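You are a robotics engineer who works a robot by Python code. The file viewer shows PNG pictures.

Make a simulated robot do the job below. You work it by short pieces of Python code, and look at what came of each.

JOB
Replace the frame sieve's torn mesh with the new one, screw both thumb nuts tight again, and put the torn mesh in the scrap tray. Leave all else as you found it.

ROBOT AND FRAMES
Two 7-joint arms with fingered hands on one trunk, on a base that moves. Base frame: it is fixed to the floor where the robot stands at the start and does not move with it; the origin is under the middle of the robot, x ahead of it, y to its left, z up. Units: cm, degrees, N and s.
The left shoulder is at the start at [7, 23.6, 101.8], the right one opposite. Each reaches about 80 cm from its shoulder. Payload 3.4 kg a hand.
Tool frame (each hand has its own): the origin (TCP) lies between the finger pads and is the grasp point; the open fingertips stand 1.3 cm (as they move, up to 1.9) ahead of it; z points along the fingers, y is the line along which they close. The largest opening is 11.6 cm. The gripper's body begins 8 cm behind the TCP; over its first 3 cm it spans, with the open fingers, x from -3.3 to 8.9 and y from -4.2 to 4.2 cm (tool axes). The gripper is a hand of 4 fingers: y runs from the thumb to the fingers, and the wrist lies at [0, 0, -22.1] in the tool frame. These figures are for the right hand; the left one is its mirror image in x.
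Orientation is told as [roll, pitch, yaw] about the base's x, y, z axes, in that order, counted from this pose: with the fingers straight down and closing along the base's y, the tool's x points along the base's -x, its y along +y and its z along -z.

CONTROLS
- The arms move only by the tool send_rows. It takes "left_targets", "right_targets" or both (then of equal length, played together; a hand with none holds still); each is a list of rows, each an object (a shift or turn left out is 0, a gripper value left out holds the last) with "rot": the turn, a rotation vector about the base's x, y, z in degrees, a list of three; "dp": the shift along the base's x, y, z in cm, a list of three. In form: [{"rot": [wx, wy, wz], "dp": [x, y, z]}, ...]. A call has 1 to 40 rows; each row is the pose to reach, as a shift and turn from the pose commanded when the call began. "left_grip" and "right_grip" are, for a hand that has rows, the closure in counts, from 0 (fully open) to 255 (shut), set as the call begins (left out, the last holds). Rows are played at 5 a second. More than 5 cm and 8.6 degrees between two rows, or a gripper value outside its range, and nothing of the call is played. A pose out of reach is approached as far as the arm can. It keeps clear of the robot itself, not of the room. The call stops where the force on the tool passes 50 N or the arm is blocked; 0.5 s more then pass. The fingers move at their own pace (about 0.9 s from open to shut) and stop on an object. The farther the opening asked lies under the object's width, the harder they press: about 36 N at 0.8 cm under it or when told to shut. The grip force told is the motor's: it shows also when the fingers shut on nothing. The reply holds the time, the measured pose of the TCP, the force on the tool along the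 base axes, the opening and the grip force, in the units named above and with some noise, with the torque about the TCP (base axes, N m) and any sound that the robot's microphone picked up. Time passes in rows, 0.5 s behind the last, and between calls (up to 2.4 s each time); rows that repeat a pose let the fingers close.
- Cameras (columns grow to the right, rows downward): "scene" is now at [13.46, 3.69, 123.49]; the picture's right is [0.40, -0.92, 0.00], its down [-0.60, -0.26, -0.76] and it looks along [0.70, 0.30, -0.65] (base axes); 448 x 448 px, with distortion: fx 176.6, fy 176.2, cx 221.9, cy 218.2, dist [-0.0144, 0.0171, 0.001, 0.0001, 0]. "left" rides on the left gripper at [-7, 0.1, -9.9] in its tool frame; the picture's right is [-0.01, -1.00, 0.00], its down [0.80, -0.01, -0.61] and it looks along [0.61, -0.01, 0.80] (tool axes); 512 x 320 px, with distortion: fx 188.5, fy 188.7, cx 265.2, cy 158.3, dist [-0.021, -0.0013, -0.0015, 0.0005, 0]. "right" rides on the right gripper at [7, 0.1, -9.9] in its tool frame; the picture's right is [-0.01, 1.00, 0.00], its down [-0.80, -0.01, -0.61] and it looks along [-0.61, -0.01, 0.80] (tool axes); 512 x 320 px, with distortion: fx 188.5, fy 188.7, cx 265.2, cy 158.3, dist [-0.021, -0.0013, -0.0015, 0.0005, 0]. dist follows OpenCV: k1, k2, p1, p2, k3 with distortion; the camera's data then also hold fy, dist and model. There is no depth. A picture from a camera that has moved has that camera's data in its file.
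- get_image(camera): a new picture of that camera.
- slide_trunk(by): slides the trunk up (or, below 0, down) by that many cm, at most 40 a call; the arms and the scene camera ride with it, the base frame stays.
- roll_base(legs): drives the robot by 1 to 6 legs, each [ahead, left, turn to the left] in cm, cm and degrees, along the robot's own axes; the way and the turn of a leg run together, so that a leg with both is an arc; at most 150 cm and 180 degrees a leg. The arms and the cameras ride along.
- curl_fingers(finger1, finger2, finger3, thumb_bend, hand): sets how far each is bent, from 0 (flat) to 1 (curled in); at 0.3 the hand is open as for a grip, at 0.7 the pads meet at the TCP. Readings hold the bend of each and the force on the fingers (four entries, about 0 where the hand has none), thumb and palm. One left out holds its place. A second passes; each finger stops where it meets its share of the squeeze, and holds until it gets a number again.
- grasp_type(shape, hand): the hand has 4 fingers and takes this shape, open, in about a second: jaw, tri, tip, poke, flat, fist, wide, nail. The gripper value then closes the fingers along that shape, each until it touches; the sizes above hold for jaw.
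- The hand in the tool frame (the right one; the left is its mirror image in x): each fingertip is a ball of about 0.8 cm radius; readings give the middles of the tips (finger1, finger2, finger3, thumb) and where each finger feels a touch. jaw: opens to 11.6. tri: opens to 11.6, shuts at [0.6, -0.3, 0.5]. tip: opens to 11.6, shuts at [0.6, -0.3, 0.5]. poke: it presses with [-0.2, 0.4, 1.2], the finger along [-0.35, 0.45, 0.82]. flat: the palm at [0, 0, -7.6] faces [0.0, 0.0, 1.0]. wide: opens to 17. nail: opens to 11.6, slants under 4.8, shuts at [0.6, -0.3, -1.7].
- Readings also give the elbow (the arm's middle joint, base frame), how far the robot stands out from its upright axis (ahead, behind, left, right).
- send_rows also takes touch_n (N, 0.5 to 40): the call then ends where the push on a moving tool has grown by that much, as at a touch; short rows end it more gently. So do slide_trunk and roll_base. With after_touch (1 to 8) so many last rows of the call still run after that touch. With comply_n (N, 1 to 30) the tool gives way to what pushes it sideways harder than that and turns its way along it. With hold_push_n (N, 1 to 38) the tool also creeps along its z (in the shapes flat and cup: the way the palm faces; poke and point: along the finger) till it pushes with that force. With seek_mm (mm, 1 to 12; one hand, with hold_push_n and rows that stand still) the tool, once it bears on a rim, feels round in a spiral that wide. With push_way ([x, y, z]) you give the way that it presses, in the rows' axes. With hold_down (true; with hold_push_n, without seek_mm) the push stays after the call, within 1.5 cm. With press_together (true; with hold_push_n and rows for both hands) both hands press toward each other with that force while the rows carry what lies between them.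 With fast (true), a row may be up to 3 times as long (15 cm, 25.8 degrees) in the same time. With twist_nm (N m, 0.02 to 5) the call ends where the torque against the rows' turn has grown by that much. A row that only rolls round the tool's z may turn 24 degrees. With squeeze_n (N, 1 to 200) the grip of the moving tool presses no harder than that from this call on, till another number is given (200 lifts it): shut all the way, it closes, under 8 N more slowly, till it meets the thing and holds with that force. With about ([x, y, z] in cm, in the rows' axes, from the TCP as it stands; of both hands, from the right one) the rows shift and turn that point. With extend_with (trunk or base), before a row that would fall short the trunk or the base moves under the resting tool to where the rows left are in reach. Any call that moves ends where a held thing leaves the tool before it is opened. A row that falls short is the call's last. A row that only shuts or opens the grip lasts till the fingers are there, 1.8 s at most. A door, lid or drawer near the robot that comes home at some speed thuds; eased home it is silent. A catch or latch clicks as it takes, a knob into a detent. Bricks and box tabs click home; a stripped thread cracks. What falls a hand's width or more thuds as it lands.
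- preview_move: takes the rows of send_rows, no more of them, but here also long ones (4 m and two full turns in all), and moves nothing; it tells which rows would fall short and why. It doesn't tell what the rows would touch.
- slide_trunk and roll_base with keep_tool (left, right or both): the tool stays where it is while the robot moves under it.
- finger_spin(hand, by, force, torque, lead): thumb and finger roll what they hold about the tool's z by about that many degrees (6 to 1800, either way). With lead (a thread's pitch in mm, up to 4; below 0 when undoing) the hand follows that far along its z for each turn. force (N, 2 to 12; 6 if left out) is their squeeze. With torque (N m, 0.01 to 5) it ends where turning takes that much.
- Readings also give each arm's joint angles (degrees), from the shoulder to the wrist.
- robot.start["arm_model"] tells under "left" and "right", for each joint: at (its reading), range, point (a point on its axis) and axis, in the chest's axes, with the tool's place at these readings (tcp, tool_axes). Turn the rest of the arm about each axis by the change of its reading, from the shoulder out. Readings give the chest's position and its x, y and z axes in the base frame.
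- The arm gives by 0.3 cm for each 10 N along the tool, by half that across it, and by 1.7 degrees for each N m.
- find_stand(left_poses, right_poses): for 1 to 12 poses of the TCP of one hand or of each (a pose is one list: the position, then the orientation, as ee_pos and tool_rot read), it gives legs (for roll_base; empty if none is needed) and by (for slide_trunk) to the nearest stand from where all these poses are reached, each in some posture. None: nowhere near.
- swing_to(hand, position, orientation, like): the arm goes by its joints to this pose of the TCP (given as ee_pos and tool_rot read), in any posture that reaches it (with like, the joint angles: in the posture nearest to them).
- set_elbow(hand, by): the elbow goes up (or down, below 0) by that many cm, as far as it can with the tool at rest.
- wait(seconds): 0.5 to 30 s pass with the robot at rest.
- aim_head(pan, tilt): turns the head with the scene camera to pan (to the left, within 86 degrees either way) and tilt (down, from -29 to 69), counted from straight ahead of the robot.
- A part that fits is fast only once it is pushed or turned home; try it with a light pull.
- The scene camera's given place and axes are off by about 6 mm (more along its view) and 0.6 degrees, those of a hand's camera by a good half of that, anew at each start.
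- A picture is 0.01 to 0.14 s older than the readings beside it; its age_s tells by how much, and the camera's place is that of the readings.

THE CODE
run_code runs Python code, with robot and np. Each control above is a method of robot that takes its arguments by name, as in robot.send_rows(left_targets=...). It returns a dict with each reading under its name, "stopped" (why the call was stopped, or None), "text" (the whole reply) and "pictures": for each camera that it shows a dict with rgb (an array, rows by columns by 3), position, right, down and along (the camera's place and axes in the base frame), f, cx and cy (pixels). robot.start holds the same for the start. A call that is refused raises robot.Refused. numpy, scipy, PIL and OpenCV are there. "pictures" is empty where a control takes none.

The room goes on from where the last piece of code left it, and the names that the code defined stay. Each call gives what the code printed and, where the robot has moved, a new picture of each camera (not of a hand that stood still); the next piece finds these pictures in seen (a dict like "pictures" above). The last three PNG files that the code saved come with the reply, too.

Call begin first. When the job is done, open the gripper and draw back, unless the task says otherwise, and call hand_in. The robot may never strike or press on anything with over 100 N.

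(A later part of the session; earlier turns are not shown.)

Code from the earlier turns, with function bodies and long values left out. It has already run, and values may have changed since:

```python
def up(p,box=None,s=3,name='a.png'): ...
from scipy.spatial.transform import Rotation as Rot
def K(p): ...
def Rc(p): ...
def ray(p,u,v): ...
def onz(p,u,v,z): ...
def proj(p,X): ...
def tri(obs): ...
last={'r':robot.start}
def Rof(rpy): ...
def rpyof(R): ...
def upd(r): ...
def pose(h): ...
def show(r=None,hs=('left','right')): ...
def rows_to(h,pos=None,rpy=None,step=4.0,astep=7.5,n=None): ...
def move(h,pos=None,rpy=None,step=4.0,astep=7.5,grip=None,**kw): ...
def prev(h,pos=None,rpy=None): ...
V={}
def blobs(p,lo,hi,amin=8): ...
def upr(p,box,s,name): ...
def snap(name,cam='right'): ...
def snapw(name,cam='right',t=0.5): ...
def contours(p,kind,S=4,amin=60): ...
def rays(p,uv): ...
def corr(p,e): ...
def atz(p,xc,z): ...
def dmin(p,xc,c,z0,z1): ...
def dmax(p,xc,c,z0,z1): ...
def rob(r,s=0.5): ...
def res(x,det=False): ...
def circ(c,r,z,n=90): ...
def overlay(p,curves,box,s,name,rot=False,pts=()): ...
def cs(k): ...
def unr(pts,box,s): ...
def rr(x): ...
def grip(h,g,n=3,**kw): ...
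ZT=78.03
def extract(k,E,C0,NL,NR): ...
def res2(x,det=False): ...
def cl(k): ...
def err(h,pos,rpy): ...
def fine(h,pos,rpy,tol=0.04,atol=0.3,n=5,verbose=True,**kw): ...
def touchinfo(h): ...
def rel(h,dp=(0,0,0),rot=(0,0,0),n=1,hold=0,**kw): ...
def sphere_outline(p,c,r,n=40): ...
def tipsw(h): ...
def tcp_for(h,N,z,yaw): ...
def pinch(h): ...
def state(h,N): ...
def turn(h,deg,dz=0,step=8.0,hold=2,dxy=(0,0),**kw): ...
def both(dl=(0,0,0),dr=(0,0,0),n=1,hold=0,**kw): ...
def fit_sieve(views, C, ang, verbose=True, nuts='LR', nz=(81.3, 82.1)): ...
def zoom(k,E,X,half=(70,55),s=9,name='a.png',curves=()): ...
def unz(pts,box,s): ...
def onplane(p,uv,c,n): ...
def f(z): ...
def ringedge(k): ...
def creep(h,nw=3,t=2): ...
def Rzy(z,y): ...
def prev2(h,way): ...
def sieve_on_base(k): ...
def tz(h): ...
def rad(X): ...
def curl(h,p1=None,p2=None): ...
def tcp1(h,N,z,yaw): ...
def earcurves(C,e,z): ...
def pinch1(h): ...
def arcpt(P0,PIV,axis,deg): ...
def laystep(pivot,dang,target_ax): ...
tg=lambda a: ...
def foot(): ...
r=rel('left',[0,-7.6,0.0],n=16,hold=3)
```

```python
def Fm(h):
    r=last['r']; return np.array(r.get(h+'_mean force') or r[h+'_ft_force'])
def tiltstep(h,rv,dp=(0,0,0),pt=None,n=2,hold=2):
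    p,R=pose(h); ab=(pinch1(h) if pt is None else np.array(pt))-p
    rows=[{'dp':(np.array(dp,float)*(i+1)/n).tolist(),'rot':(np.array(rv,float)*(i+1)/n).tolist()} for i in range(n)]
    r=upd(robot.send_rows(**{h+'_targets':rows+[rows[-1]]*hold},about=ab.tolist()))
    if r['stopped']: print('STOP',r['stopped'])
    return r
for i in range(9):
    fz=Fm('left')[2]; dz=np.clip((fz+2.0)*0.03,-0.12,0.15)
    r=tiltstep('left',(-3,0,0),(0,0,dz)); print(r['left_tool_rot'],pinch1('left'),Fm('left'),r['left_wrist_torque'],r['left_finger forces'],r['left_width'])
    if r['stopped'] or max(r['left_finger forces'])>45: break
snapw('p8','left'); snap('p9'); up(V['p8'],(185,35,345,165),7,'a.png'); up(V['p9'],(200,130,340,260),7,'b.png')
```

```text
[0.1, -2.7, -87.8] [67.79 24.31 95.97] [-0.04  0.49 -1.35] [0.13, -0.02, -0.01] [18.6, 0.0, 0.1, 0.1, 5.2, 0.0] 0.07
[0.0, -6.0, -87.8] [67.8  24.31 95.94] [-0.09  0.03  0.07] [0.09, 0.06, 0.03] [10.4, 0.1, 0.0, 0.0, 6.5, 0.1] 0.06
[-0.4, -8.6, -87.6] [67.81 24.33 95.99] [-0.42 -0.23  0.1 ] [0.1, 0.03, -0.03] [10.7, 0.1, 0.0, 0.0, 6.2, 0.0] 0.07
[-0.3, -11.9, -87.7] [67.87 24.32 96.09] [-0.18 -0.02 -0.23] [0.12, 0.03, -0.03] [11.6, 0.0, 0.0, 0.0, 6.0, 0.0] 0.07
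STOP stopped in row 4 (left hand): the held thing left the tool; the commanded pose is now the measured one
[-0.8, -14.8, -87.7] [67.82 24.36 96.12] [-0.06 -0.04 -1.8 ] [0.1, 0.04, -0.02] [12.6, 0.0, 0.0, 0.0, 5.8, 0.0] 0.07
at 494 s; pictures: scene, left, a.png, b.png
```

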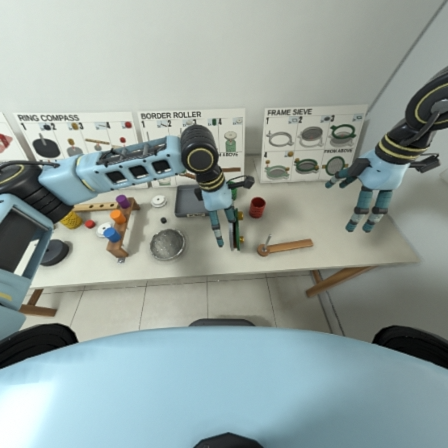

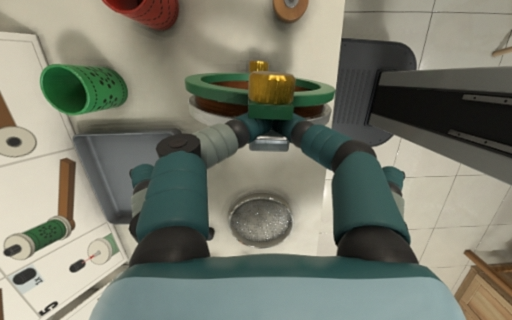

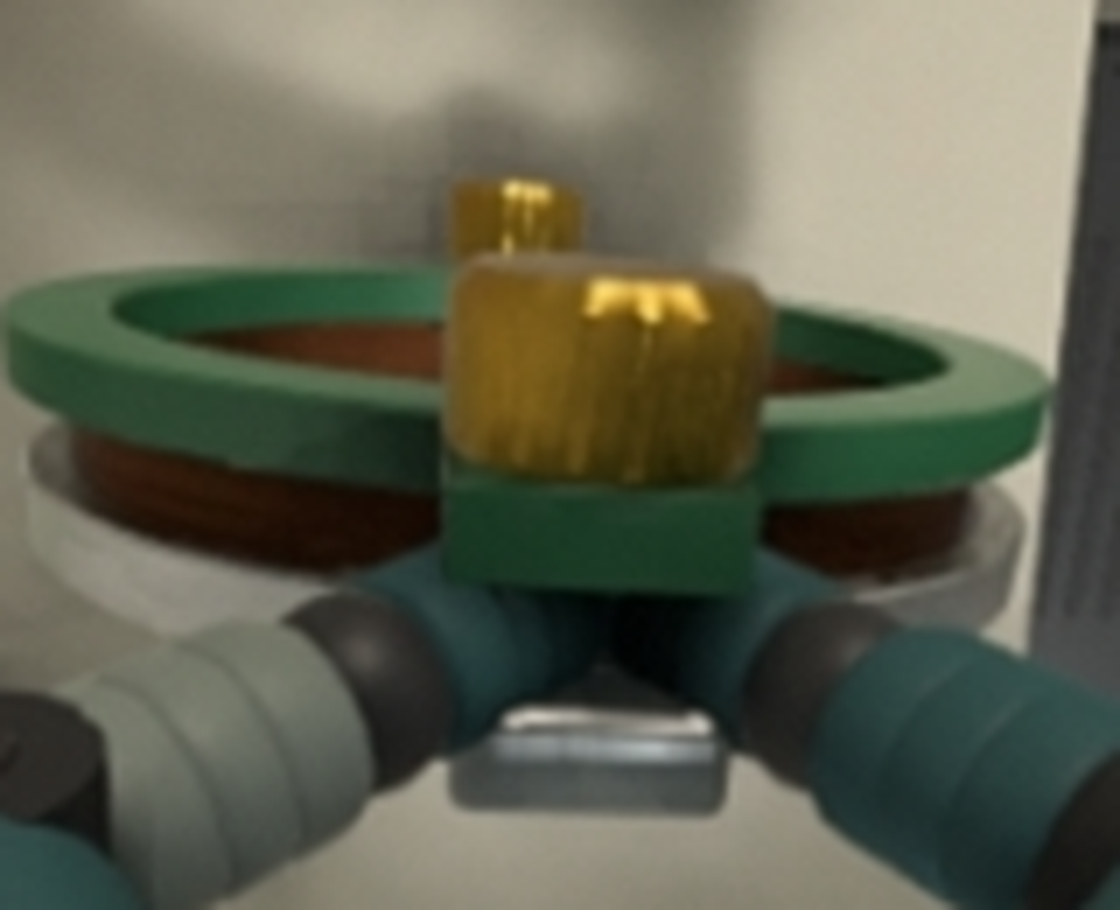

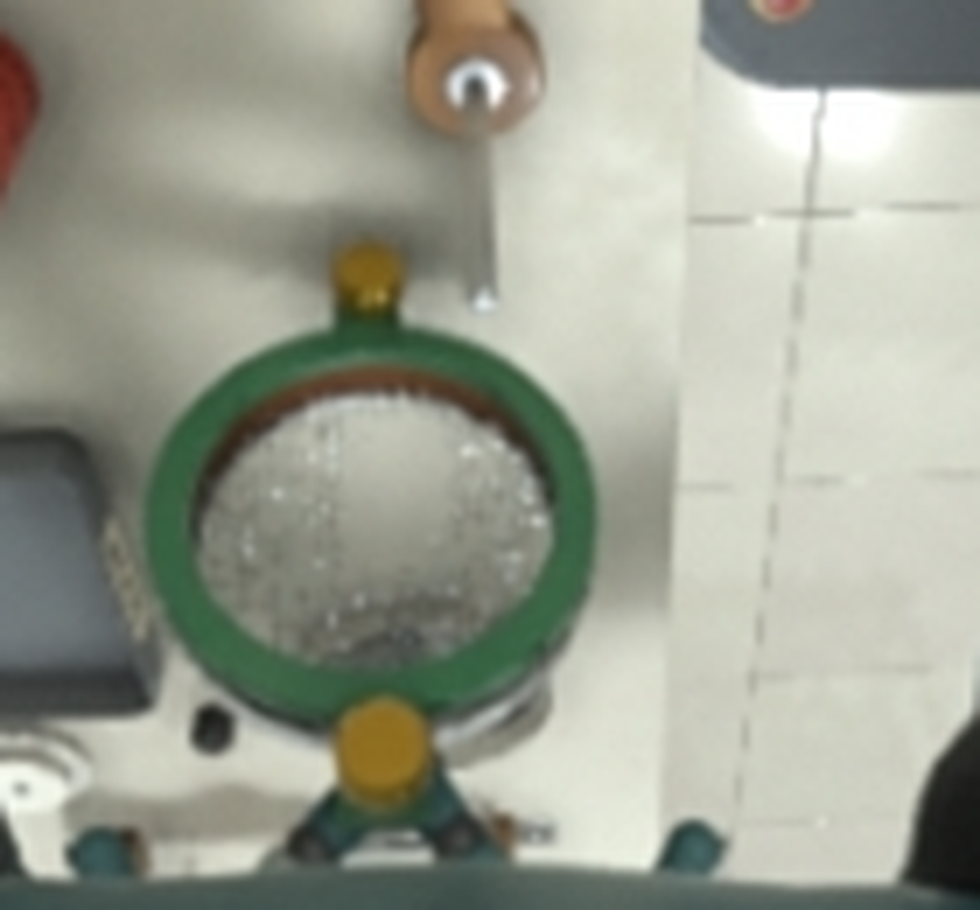

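```python
for i in range(3):
    fz=Fm('left')[2]; dz=np.clip((fz+1.0)*0.03,-0.12,0.15)-[0.05,0.1,0.15][i]
    r=tiltstep('left',(-3,0,0),(0,0,dz)); print(r['left_tool_rot'],pinch1('left'),Fm('left'),r['left_wrist_torque'],r['left_finger forces'],r['left_width'])
for i in range(3):
    if Fm('left')[2]<-1.2: r=rel('left',[0,0,-0.1],hold=3); print(pinch1('left'),Fm('left'))
r=upd(robot.curl_fingers(hand='left',finger1=0.69)); touchinfo('left')
r=upd(robot.curl_fingers(hand='left',finger1=0.665)); touchinfo('left')
r=upd(robot.curl_fingers(hand='left',thumb_bend=0.665)); upd(robot.wait(seconds=1)); touchinfo('left'); print(last['r']['left_bend'],last['r']['left_wrist_torque'])
snapw('p8','left'); snap('p9'); up(V['p8'],(185,35,345,165),7,'a.png'); up(V['p9'],(200,130,340,260),7,'b.png')
```

```text
[-1.0, -17.4, -87.6] [67.66 24.46 95.98] [-0.03  0.06 -1.94] [0.13, -0.01, 0.01] [17.4, 0.0, 0.0, 0.1, 5.1, 0.0] 0.06
[-0.8, -20.5, -87.7] [67.75 24.52 95.95] [-0.37  1.56  0.84] [0.26, 0.0, 0.0] [34.7, 0.0, 0.0, 0.0, 5.4, 0.1] 0.04
[-1.1, -23.2, -87.5] [67.73 24.25 95.69] [-0.25  0.31 -0.96] [0.08, 0.01, -0.02] [15.2, 0.0, 0.0, 0.1, 5.5, 0.1] 0.05
  ff [13.3, 0.0, 0.0, 0.0, 7.6, 0.0] tips [[-1.88, 1.11, 0.13], [1.93, 8.52, -0.64], [1.93, -8.49, -0.58], [-1.65, -0.67, 0.41]] mean [0.2, 0.17, -0.85]
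  touch tool [[-2.1, 1.29, 0.16], None, None, [-1.71, -0.69, 0.37]] world [[69.14, 24.17, 95.88], None, None, [67.15, 24.37, 95.57]]
  ff [13.5, 0.0, 0.1, 0.1, 2.7, 0.0] tips [[-1.88, 1.58, 0.19], [1.93, 8.52, -0.64], [1.93, -8.49, -0.58], [-1.73, -1.0, 0.41]] mean [0.32, 0.41, 0.29]
  touch tool [[-2.02, 1.76, 0.24], None, None, [-1.31, -0.4, 0.35]] world [[69.7, 24.36, 96.05], None, None, [67.51, 24.89, 95.7]]
  ff [9.6, 0.1, 0.0, 0.0, 0.0, 0.0] tips [[-1.88, 1.57, 0.01], [1.93, 8.52, -0.64], [1.93, -8.49, -0.58], [-1.7, -1.41, 0.52]] mean [-0.41, 0.69, 0.24]
  touch tool [[-1.93, 1.73, -0.02], None, None, None] world [[69.55, 24.53, 96.02], None, None, None]
[0.66, 0.08, 0.09, 0.66] [0.01, -0.02, 0.06]
at 503 s; pictures: scene, left, a.png, b.png
```

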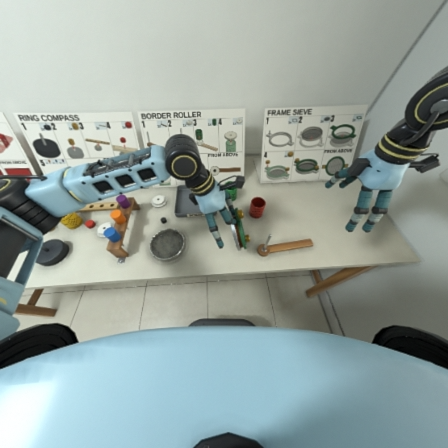

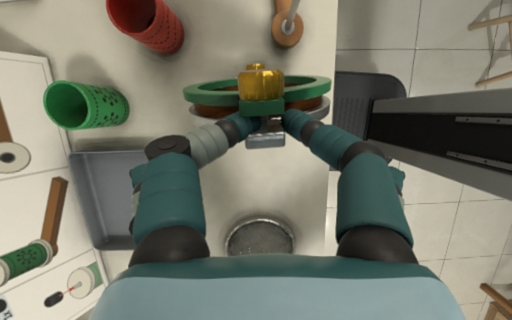

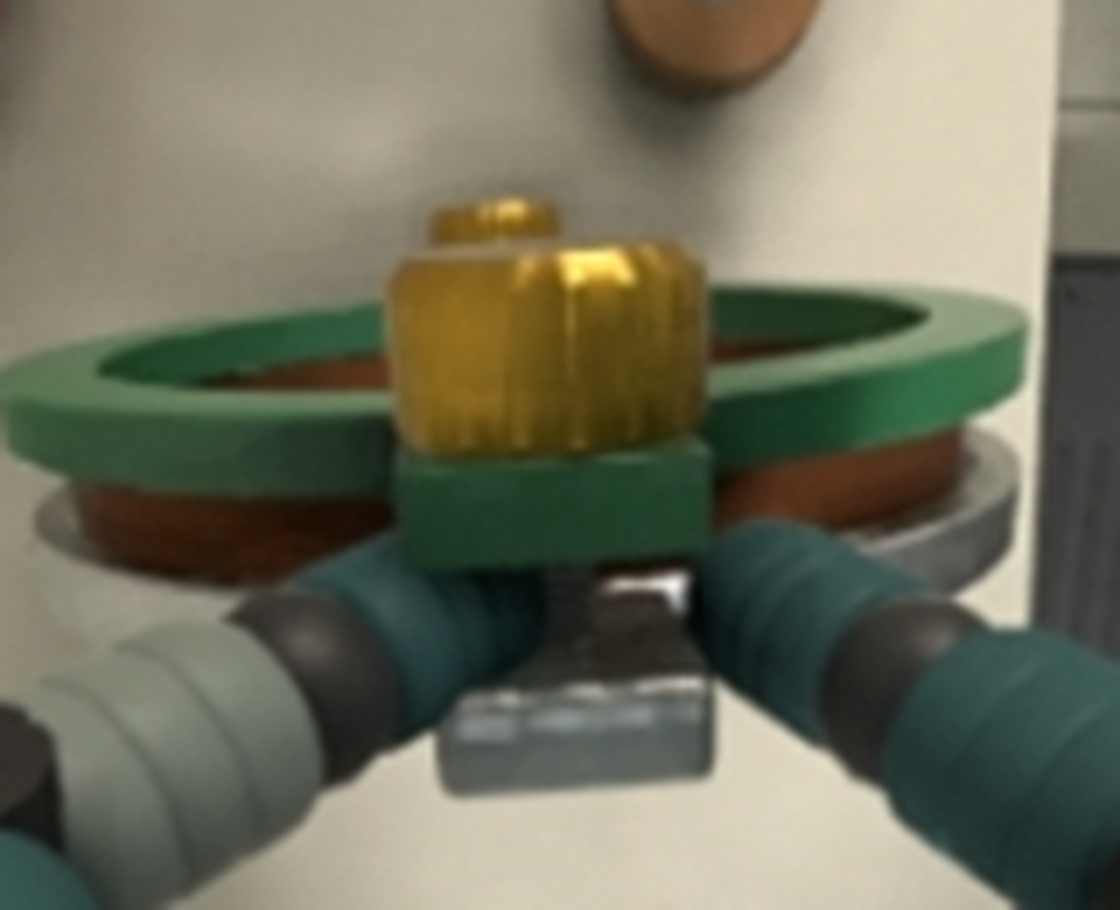

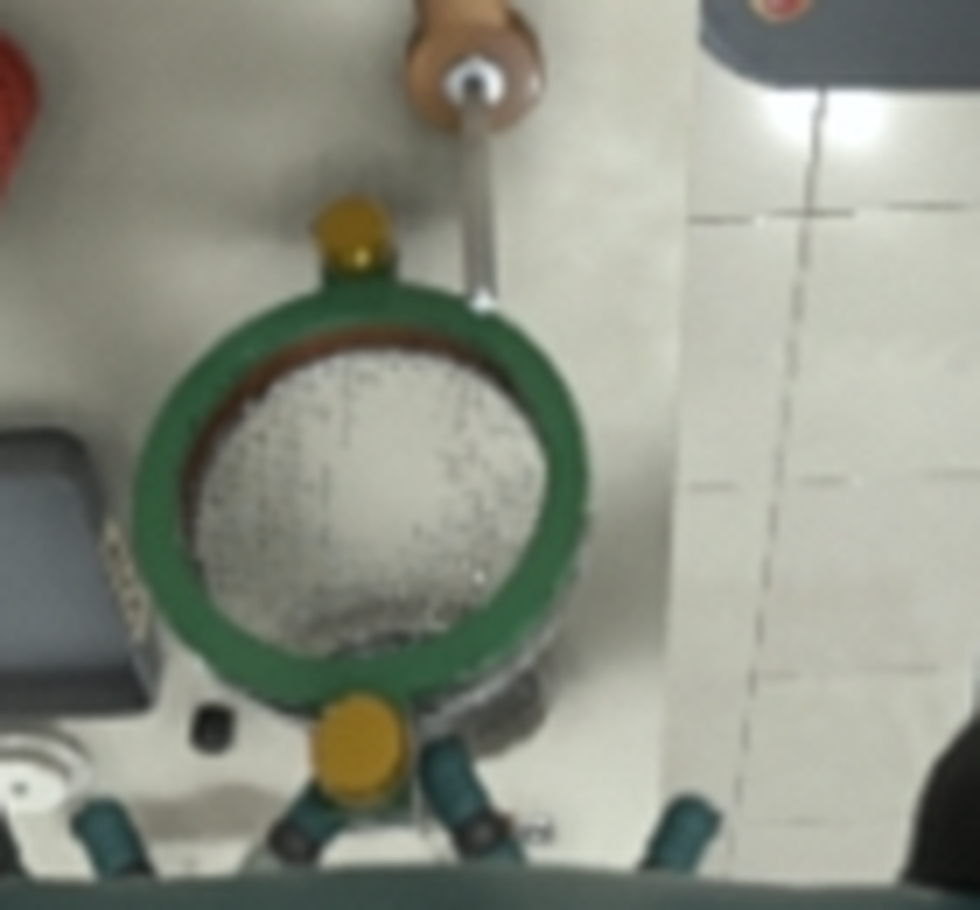

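```python
PVx=np.array([68.5,21.8,ZT])
print(prev2('left',[(PVx+Rot.from_rotvec([-a,0,0],degrees=True).apply(pose('left')[0]-PVx)+[0,-1.8,0],rpyof(Rot.from_rotvec([-a,0,0],degrees=True).as_matrix()@pose('left')[1])) for a in (10,20,30,38)]))
for i in range(9):
    fz=Fm('left')[2]; dz=np.clip((fz+1.0)*0.03,-0.1,0.15); dy=-0.3 if i<6 else 0
    r=tiltstep('left',(-4,0,0),(0,dy,dz),pt=PVx); PVx[1]+=dy
    print(r['left_tool_rot'],pinch1('left'),Fm('left'),r['left_wrist_torque'],r['left_finger forces'],r['left_width'])
    if r['stopped'] or max(r['left_finger forces'])>40: break
snapw('p8','left'); snap('p9'); up(V['p8'],(185,35,345,165),7,'a.png'); up(V['p9'],(200,130,340,260),7,'b.png'); show()
```

```text
every row is in reach
left fingertips at the last pose, as now bent (base frame): [[69.5, 33.2, 90.3], [76.3, 35.7, 87.0], [59.2, 35.4, 87.6], [66.7, 32.9, 90.0]]
STOP stopped in row 3 (left hand): the held thing left the tool; the commanded pose is now the measured one
[-1.1, -25.2, -87.6] [67.78 24.82 95.71] [1.1 0.7 2.7] [-0.02, -0.04, 0.02] [10.1, 0.0, 0.1, 0.0, 0.3, 0.0] 1.41
t 505.1 stopped None
  left [67.76, 26.63, 95.16] [-1.1, -25.2, -87.6] F [-0.1, 0.8, 1.3] T [0.02, -0.05, 0.06] w 1.4 gf 5.5 J [73.5, 35.3, -76.9, 112.7, 85.3, -73.8, 76.7]
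  right [65.98, -2.41, 104.2] [0.3, -0.2, 90.6] F [-0.5, 0.7, 0.8] T [-0.04, -0.02, 0.0] w 11.56 gf 0.1 J [133.6, 72.7, -121.2, 120.5, -74.1, 93.4, 44.3]
at 505 s; pictures: scene, a.png, b.png
```

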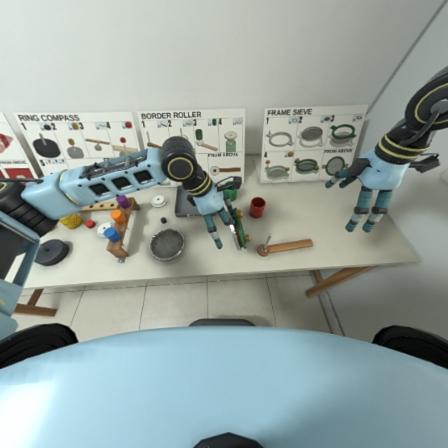

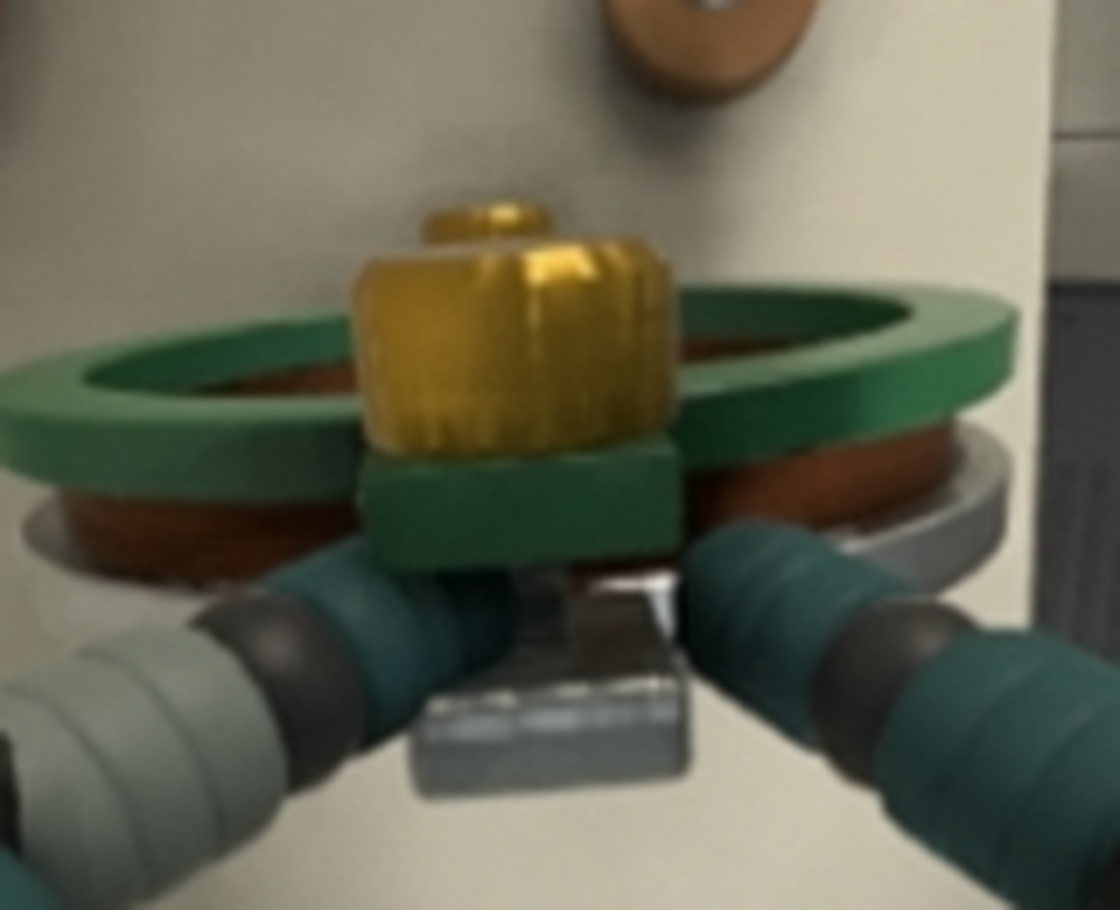

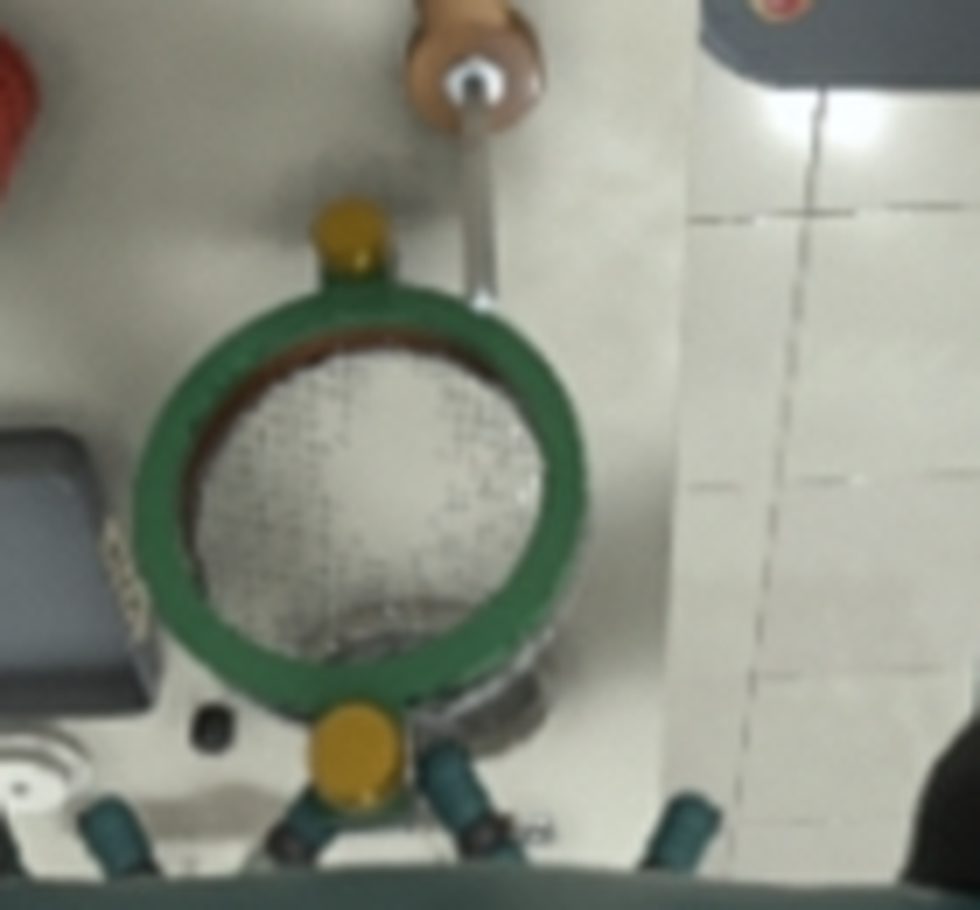

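```python
r=upd(robot.curl_fingers(hand='left',thumb_bend=0.685)); touchinfo('left')
for i in range(16):
    if last['r']['left_tool_rot'][1]<-58: break
    fz=Fm('left')[2]; dz=np.clip((fz+1.0)*0.03,-0.1,0.15); dy=-0.25 if i<6 else 0
    r=tiltstep('left',(-4,0,0),(0,dy,dz),pt=PVx); PVx[1]+=dy
    print(r['left_tool_rot'],pinch1('left'),Fm('left'),r['left_wrist_torque'],r['left_finger forces'],r['left_width'])
    if max(r['left_finger forces'])>40 or r['left_finger forces'][0]<1: break
snapw('p8','left'); snap('p9'); up(V['p8'],(185,35,345,165),7,'a.png'); up(V['p9'],(200,130,340,260),7,'b.png'); show()
```

```text
ff [10.9, 0.0, 0.0, 0.0, 0.0, 0.0] tips [[-1.84, 1.5, 0.26], [1.93, 8.52, -0.64], [1.93, -8.49, -0.58], [-1.92, -1.48, 0.53]] mean [0.18, 0.71, 1.62]
  touch tool [[-1.96, 1.62, 0.19], None, None, None] world [[69.46, 24.81, 95.75], None, None, None]
[-1.3, -28.9, -87.5] [68.09 25.96 95.54] [-0.07  0.36  0.1 ] [0.11, 0.0, -0.01] [13.6, 0.0, 0.0, 0.1, 1.8, 0.1] 1.11
[-1.6, -32.7, -87.3] [68.26 26.66 95.27] [0.34 0.85 0.35] [0.07, 0.0, 0.01] [16.8, 0.0, 0.0, 0.0, 2.0, 0.1] 1.06
[-1.7, -36.8, -87.0] [68.19 27.74 94.8 ] [0.08 2.54 2.61] [0.04, 0.0, 0.02] [16.8, 0.1, 0.0, 0.0, 2.2, 0.0] 1.05
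[-2.2, -40.8, -86.9] [68.15 28.75 94.39] [-0.07  1.29  0.44] [0.09, 0.03, 0.03] [16.5, 0.0, 0.1, 0.0, 1.9, 0.0] 1.06
[-2.2, -44.8, -86.8] [68.11 29.53 93.8 ] [-0.2   0.53 -0.05] [0.16, 0.0, 0.03] [16.5, 0.1, 0.0, 0.1, 1.6, 0.0] 1.07
[-2.7, -48.7, -86.5] [68.11 30.33 93.13] [-0.15  0.71  0.23] [0.1, -0.01, -0.03] [14.7, 0.0, 0.0, 0.0, 1.6, 0.0] 1.07
[-2.9, -52.9, -86.3] [67.93 31.49 92.39] [0.09 0.56 0.05] [0.07, 0.05, 0.01] [13.7, 0.0, 0.1, 0.0, 1.6, 0.1] 1.07
[-3.6, -56.8, -85.8] [68.13 32.3  91.78] [-0.14  0.31 -0.3 ] [0.09, 0.0, -0.03] [15.0, 0.1, 0.0, 0.0, 1.6, 0.0] 1.07
[-4.4, -60.8, -85.1] [68.17 33.18 90.79] [ 0.13  0.02 -0.07] [0.12, 0.05, -0.06] [13.5, 0.0, 0.0, 0.1, 1.5, 0.0] 1.07
t 516.4 stopped None
  left [67.81, 34.29, 89.27] [-4.2, -60.7, -85.3] F [0.3, 0.4, -0.4] T [0.06, 0.0, -0.04] w 1.07 gf 7.4 J [39.3, 59.6, -62.5, 109.1, 119.6, -46.2, 18.9]
  right [66.09, -2.34, 104.16] [0.3, -0.2, 90.6] F [0.0, 0.6, 0.2] T [0.02, -0.01, 0.02] w 11.56 gf 0.0 J [133.6, 72.7, -121.2, 120.5, -74.1, 93.4, 44.3]
at 516 s; pictures: scene, left, a.png, b.png
```

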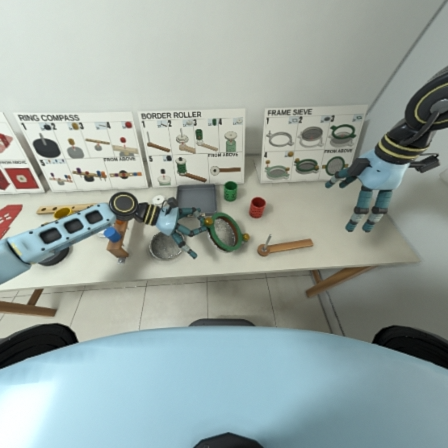

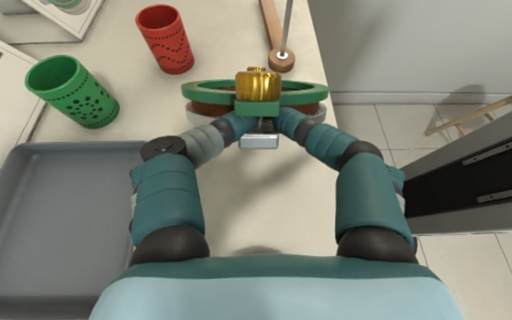

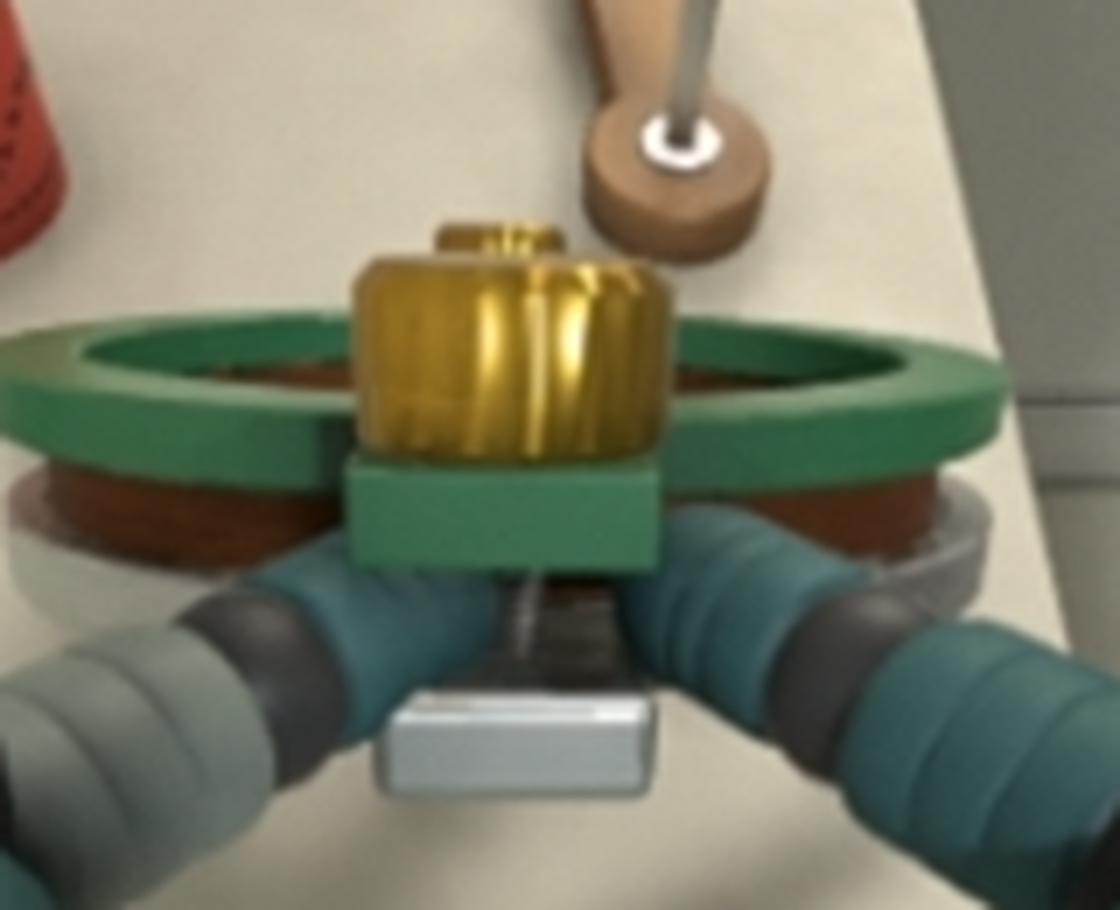

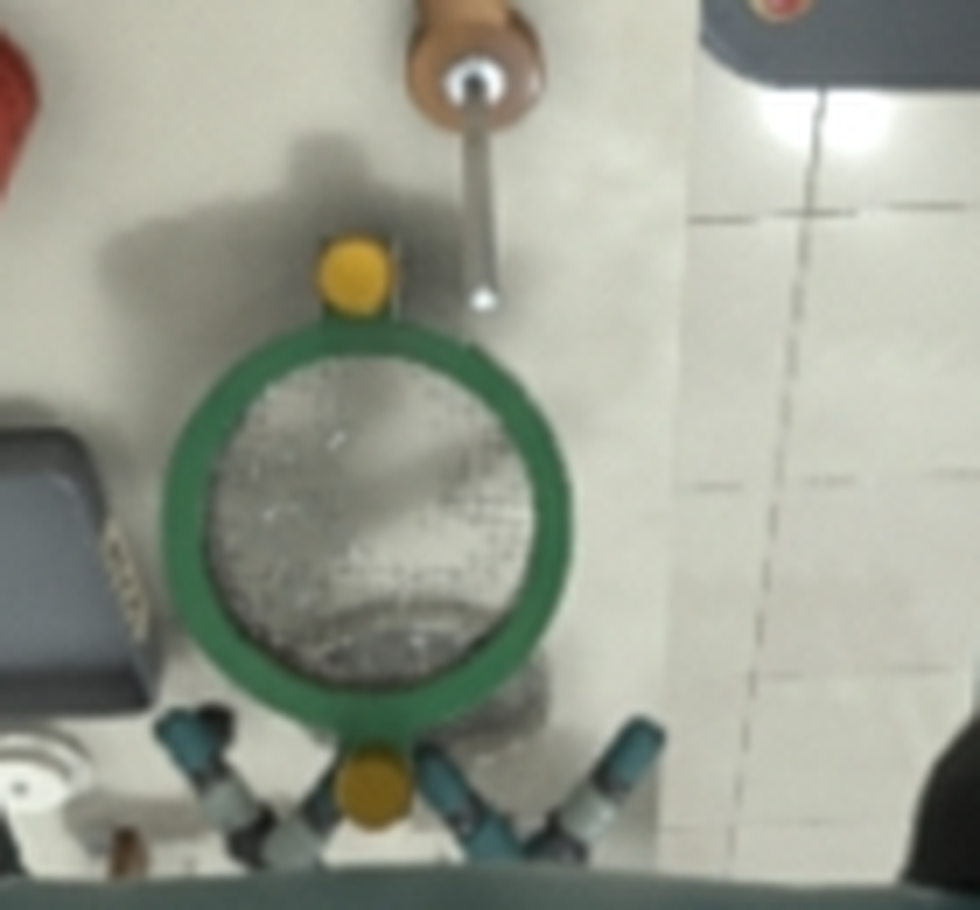

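```python
for i in range(14):
    r=tiltstep('left',(2.5,0,0))
    print(r['left_tool_rot'],pinch1('left'),Fm('left'),r['left_wrist_torque'],r['left_finger forces'],r['left_width'],r['left_fingertips'][0],r['left_fingertips'][3])
    if max(r['left_finger forces'])>45 or max(r['left_finger forces'])<0.4: break
snapw('p8','left'); snap('p9'); up(V['p8'],(185,35,345,165),7,'a.png'); up(V['p9'],(200,130,340,260),7,'b.png')
```

```text
STOP stopped in row 4 (left hand): the held thing left the tool; the commanded pose is now the measured one
[-4.2, -58.6, -85.4] [67.67 32.87 90.64] [ 0.59  0.76 -1.13] [0.03, -0.01, 0.0] [8.2, 0.0, 0.0, 0.0, 0.4, 0.0] 1.11 [-1.89, 1.11, 0.38] [-1.72, -1.41, 0.75]
STOP stopped in row 3 (left hand): the held thing left the tool; the commanded pose is now the measured one
[-4.3, -57.3, -85.3] [67.95 32.77 90.47] [ 0.3  0.4 -1.8] [0.06, 0.07, -0.05] [9.2, 0.0, 0.0, 0.1, 6.8, 0.0] 0.7 [-1.97, 1.16, 0.42] [-1.58, -0.93, 0.85]
[-3.9, -54.9, -85.7] [68.12 32.93 90.52] [ 0.01  0.14 -1.67] [0.03, 0.03, 0.04] [11.2, 0.0, 0.0, 0.0, 4.6, 0.0] 0.76 [-1.9, 1.48, 0.43] [-1.72, -0.8, 0.49]
[-3.3, -52.3, -85.9] [67.9  32.82 90.73] [ 0.22  0.47 -0.77] [-0.02, -0.02, -0.03] [10.2, 0.0, 0.1, 0.0, 1.9, 0.0] 0.99 [-1.91, 1.3, 0.54] [-2.15, -1.26, 0.37]
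STOP stopped in row 3 (left hand): the held thing left the tool; the commanded pose is now the measured one
[-3.6, -51.8, -85.8] [67.56 32.84 90.73] [ 0.8  0.2 -1. ] [-0.02, 0.0, -0.01] [9.7, 0.0, 0.0, 0.0, 0.0, 0.0] 1.18 [-1.85, 1.01, 0.58] [-2.07, -1.61, 0.31]
[-2.7, -49.3, -86.3] [67.47 32.75 90.61] [ 0.09 -0.76 -1.48] [-0.12, 0.0, -0.02] [18.1, 0.0, 0.0, 0.1, 0.0, 0.0] 1.14 [-1.85, 1.01, 0.58] [-1.94, -1.56, 0.56]
[-3.0, -47.1, -86.0] [67.49 32.99 90.54] [ 0.1  -0.65 -0.87] [-0.23, -0.01, 0.0] [33.6, 0.0, 0.0, 0.0, 0.4, 0.1] 1.14 [-1.85, 1.01, 0.58] [-1.94, -1.56, 0.56]
[-2.7, -47.7, -86.2] [67.61 32.8  91.12] [ 0.88 -2.86  6.36] [-2.09, -0.07, 0.09] [191.7, 0.0, 0.1, 0.1, 0.0, 0.0] 1.11 [-1.87, 0.91, 0.4] [-1.9, -1.66, 0.56]
at 527 s; pictures: scene, left, a.png, b.png
```

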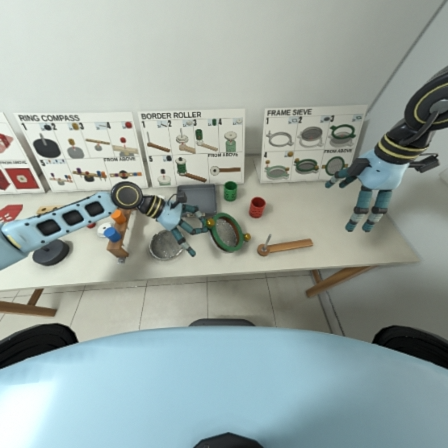

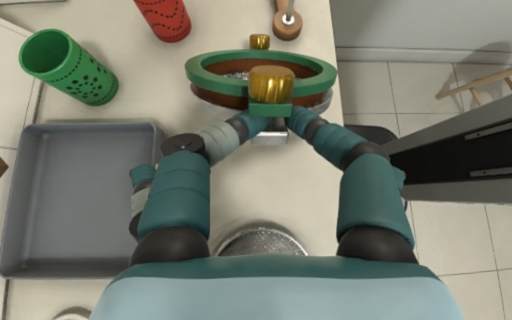

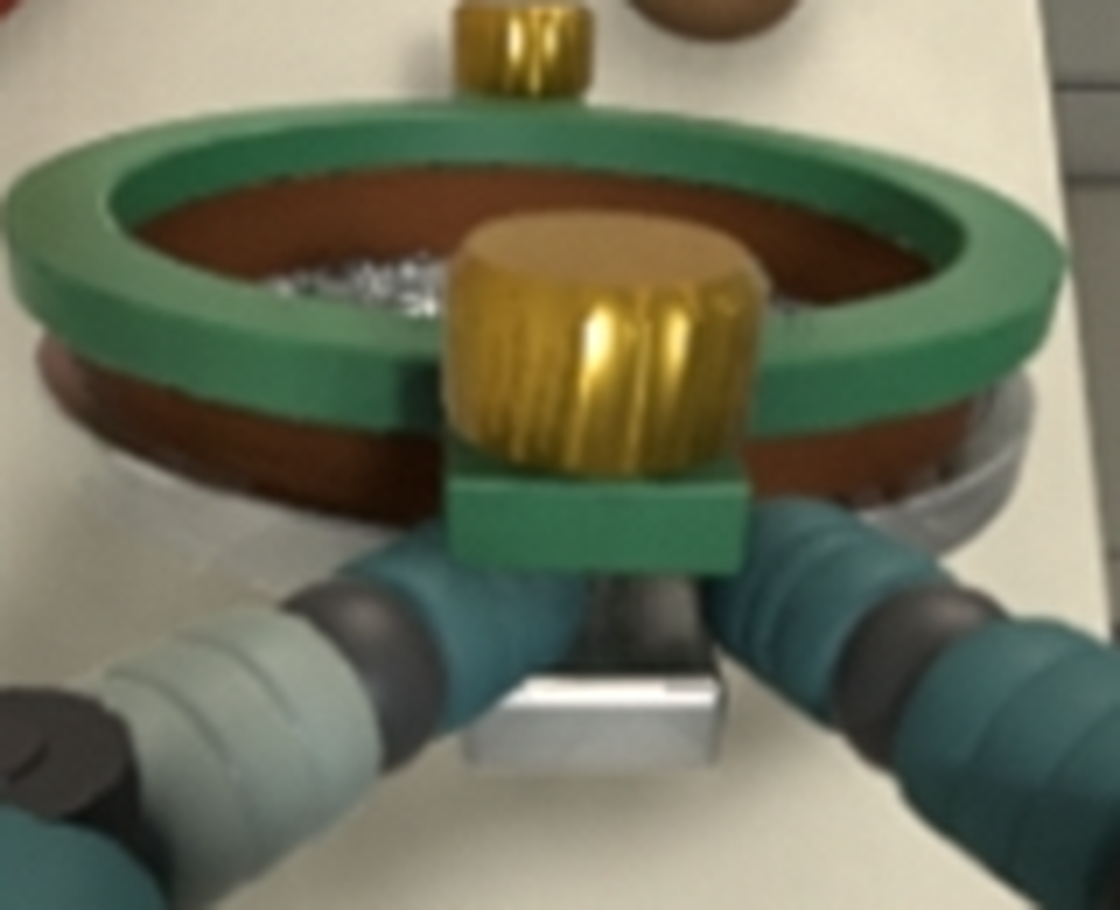

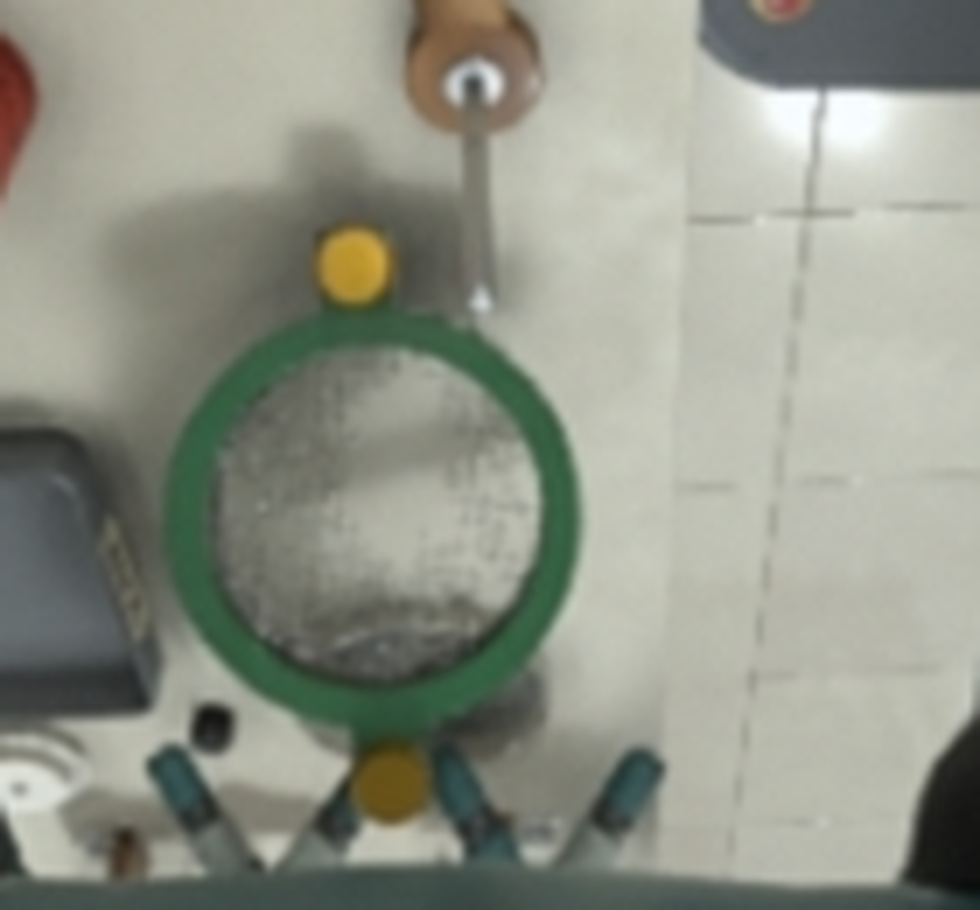

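```python
r=tiltstep('left',(-6,0,0),n=2,hold=3)
print(r['left_tool_rot'],pinch1('left'),Fm('left'),r['left_wrist_torque'],r['left_finger forces'],r['left_width'])
r=tiltstep('left',(-3,0,0),n=2,hold=3)
print(r['left_tool_rot'],pinch1('left'),Fm('left'),r['left_wrist_torque'],r['left_finger forces'],r['left_width']); print(r['text'][-250:])
snapw('p8','left'); snap('p9'); up(V['p8'],(185,35,345,165),7,'a.png'); touchinfo('left')
```

```text
[-3.2, -52.0, -85.9] [67.39 33.04 90.84] [0.62 0.27 4.89] [-0.91, -0.08, 0.09] [91.5, 0.0, 0.0, 0.0, 0.6, 0.1] 1.24
[-3.0, -53.9, -85.9] [67.41 33.08 90.76] [0.01 1.09 3.21] [-0.56, -0.09, -0.03] [62.1, 0.0, 0.0, 0.0, 0.8, 0.0] 1.24
y, heading: [26.63, 26.97, 0.0]
stands out: [50.6, 26.3, 53.3, 56.1]
chest position: [27.02, 27.31, 117.64]
chest axes: [[1.0, 0.0003, -0.0018], [-0.0003, 1.0, 0.0], [0.0018, 0.0, 1.0]]
head pan, tilt: [0.1, 55.0]
stops so far: 1, the hardest at 88 N
  ff [61.6, 0.0, 0.1, 0.0, 0.8, 0.0] tips [[-1.89, 0.92, 0.36], [1.93, 8.52, -0.64], [1.93, -8.49, -0.58], [-1.71, -1.93, 0.69]] mean [-0.36, 1.24, 2.72]
  touch tool [[-1.36, 1.09, 1.01], None, None, [-1.5, -1.17, 0.68]] world [[68.98, 33.06, 89.99], None, None, [66.73, 33.17, 90.37]]
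at 529 s; pictures: scene, left, a.png
```

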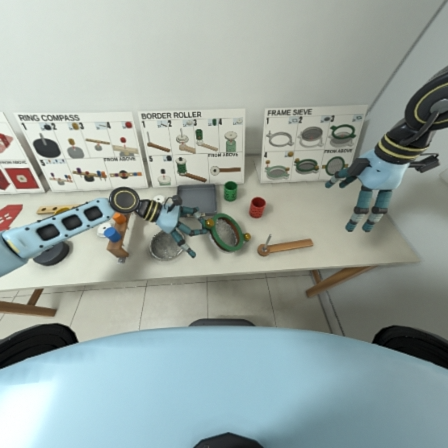

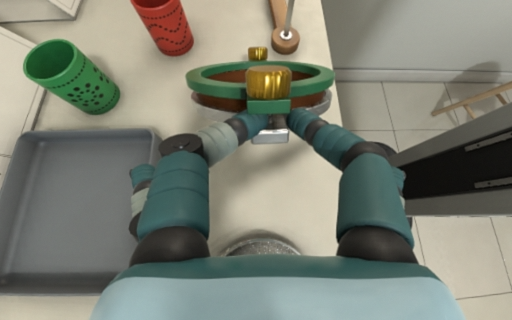

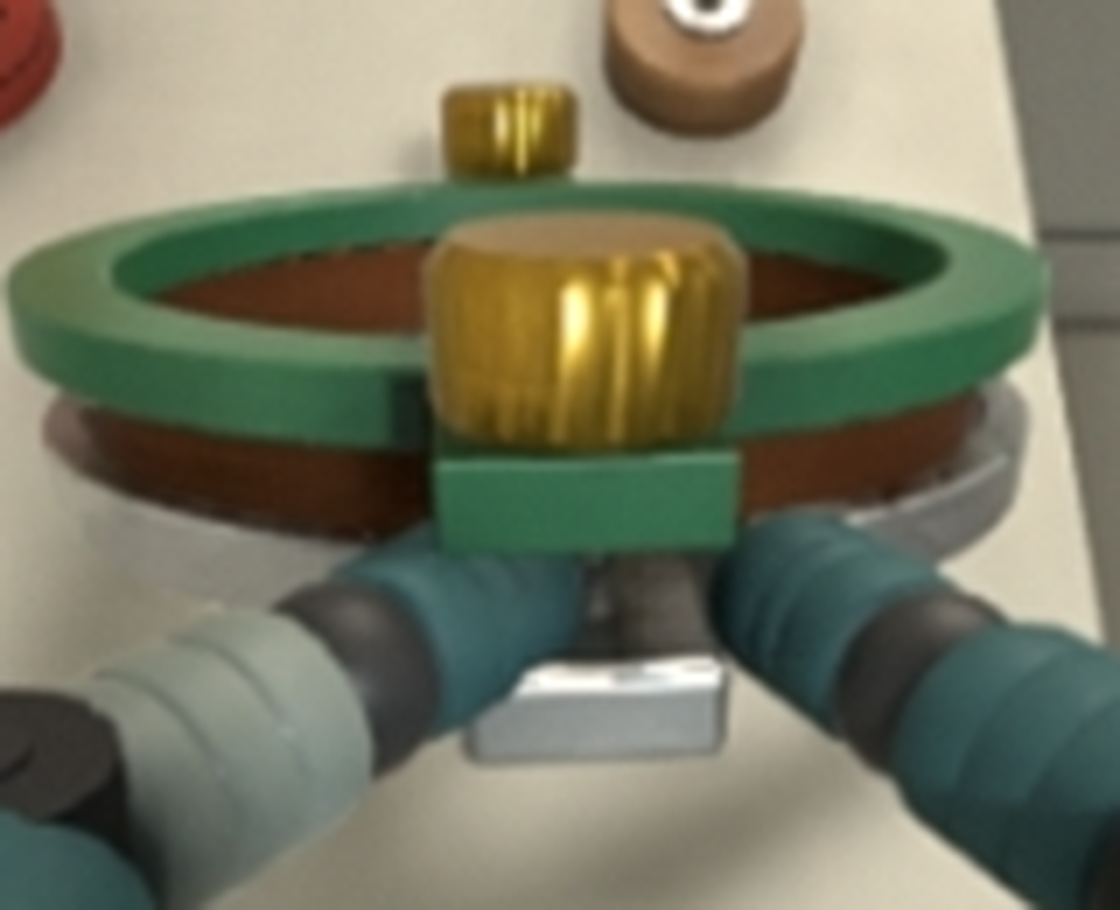

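```python
for i in range(5):
    r=tiltstep('left',(-2,0,0),(0,0,0.05),n=1,hold=3)
    print(r['left_tool_rot'],pinch1('left'),Fm('left'),r['left_wrist_torque'],r['left_finger forces'],r['left_width'])
    if r['left_finger forces'][0]<14: break
snapw('p8','left'); snap('p9'); up(V['p8'],(185,35,345,165),7,'a.png'); touchinfo('left'); up(V['p9'],(200,130,340,260),7,'b.png')
```

```text
STOP stopped in row 4 (left hand): the held thing left the tool; the commanded pose is now the measured one
[-3.2, -56.0, -86.0] [67.13 32.93 90.69] [-0.24  1.6   1.15] [-0.19, -0.07, -0.04] [33.9, 0.1, 0.0, 0.1, 0.1, 0.0] 1.42
[-3.5, -57.7, -85.9] [67.32 32.87 90.81] [-0.09 -0.27 -0.83] [-0.21, -0.03, -0.04] [30.7, 0.0, 0.0, 0.1, 0.1, 0.1] 1.5
[-3.9, -59.4, -85.6] [67.3  32.97 90.73] [ 0.13 -0.41 -1.4 ] [0.15, -0.03, -0.01] [33.3, 0.1, 0.0, 0.0, 0.6, 0.0] 1.58
STOP stopped in row 3 (left hand): the held thing left the tool; the commanded pose is now the measured one
[-4.2, -60.9, -85.2] [67.21 32.8  90.71] [ 0.58  0.4  -2.44] [0.03, -0.02, -0.04] [14.7, 0.0, 0.0, 0.0, 1.3, 0.0] 2.0
[-4.9, -63.1, -84.5] [67.34 32.64 90.82] [-0.25  0.18 -0.24] [0.0, -0.04, 0.04] [1.9, 0.1, 0.0, 0.0, 1.7, 0.0] 2.15
  ff [1.5, 0.0, 0.1, 0.0, 1.8, 0.0] tips [[-1.94, 1.17, 0.64], [1.93, 8.52, -0.64], [1.93, -8.49, -0.58], [-1.28, -2.38, 1.09]] mean [0.13, 0.37, -0.03]
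  touch tool [[-1.49, 0.62, 0.5], None, None, [-1.2, -1.65, 0.95]] world [[68.55, 33.18, 90.58], None, None, [66.27, 32.87, 90.2]]
at 536 s; pictures: scene, left, a.png, b.png
```

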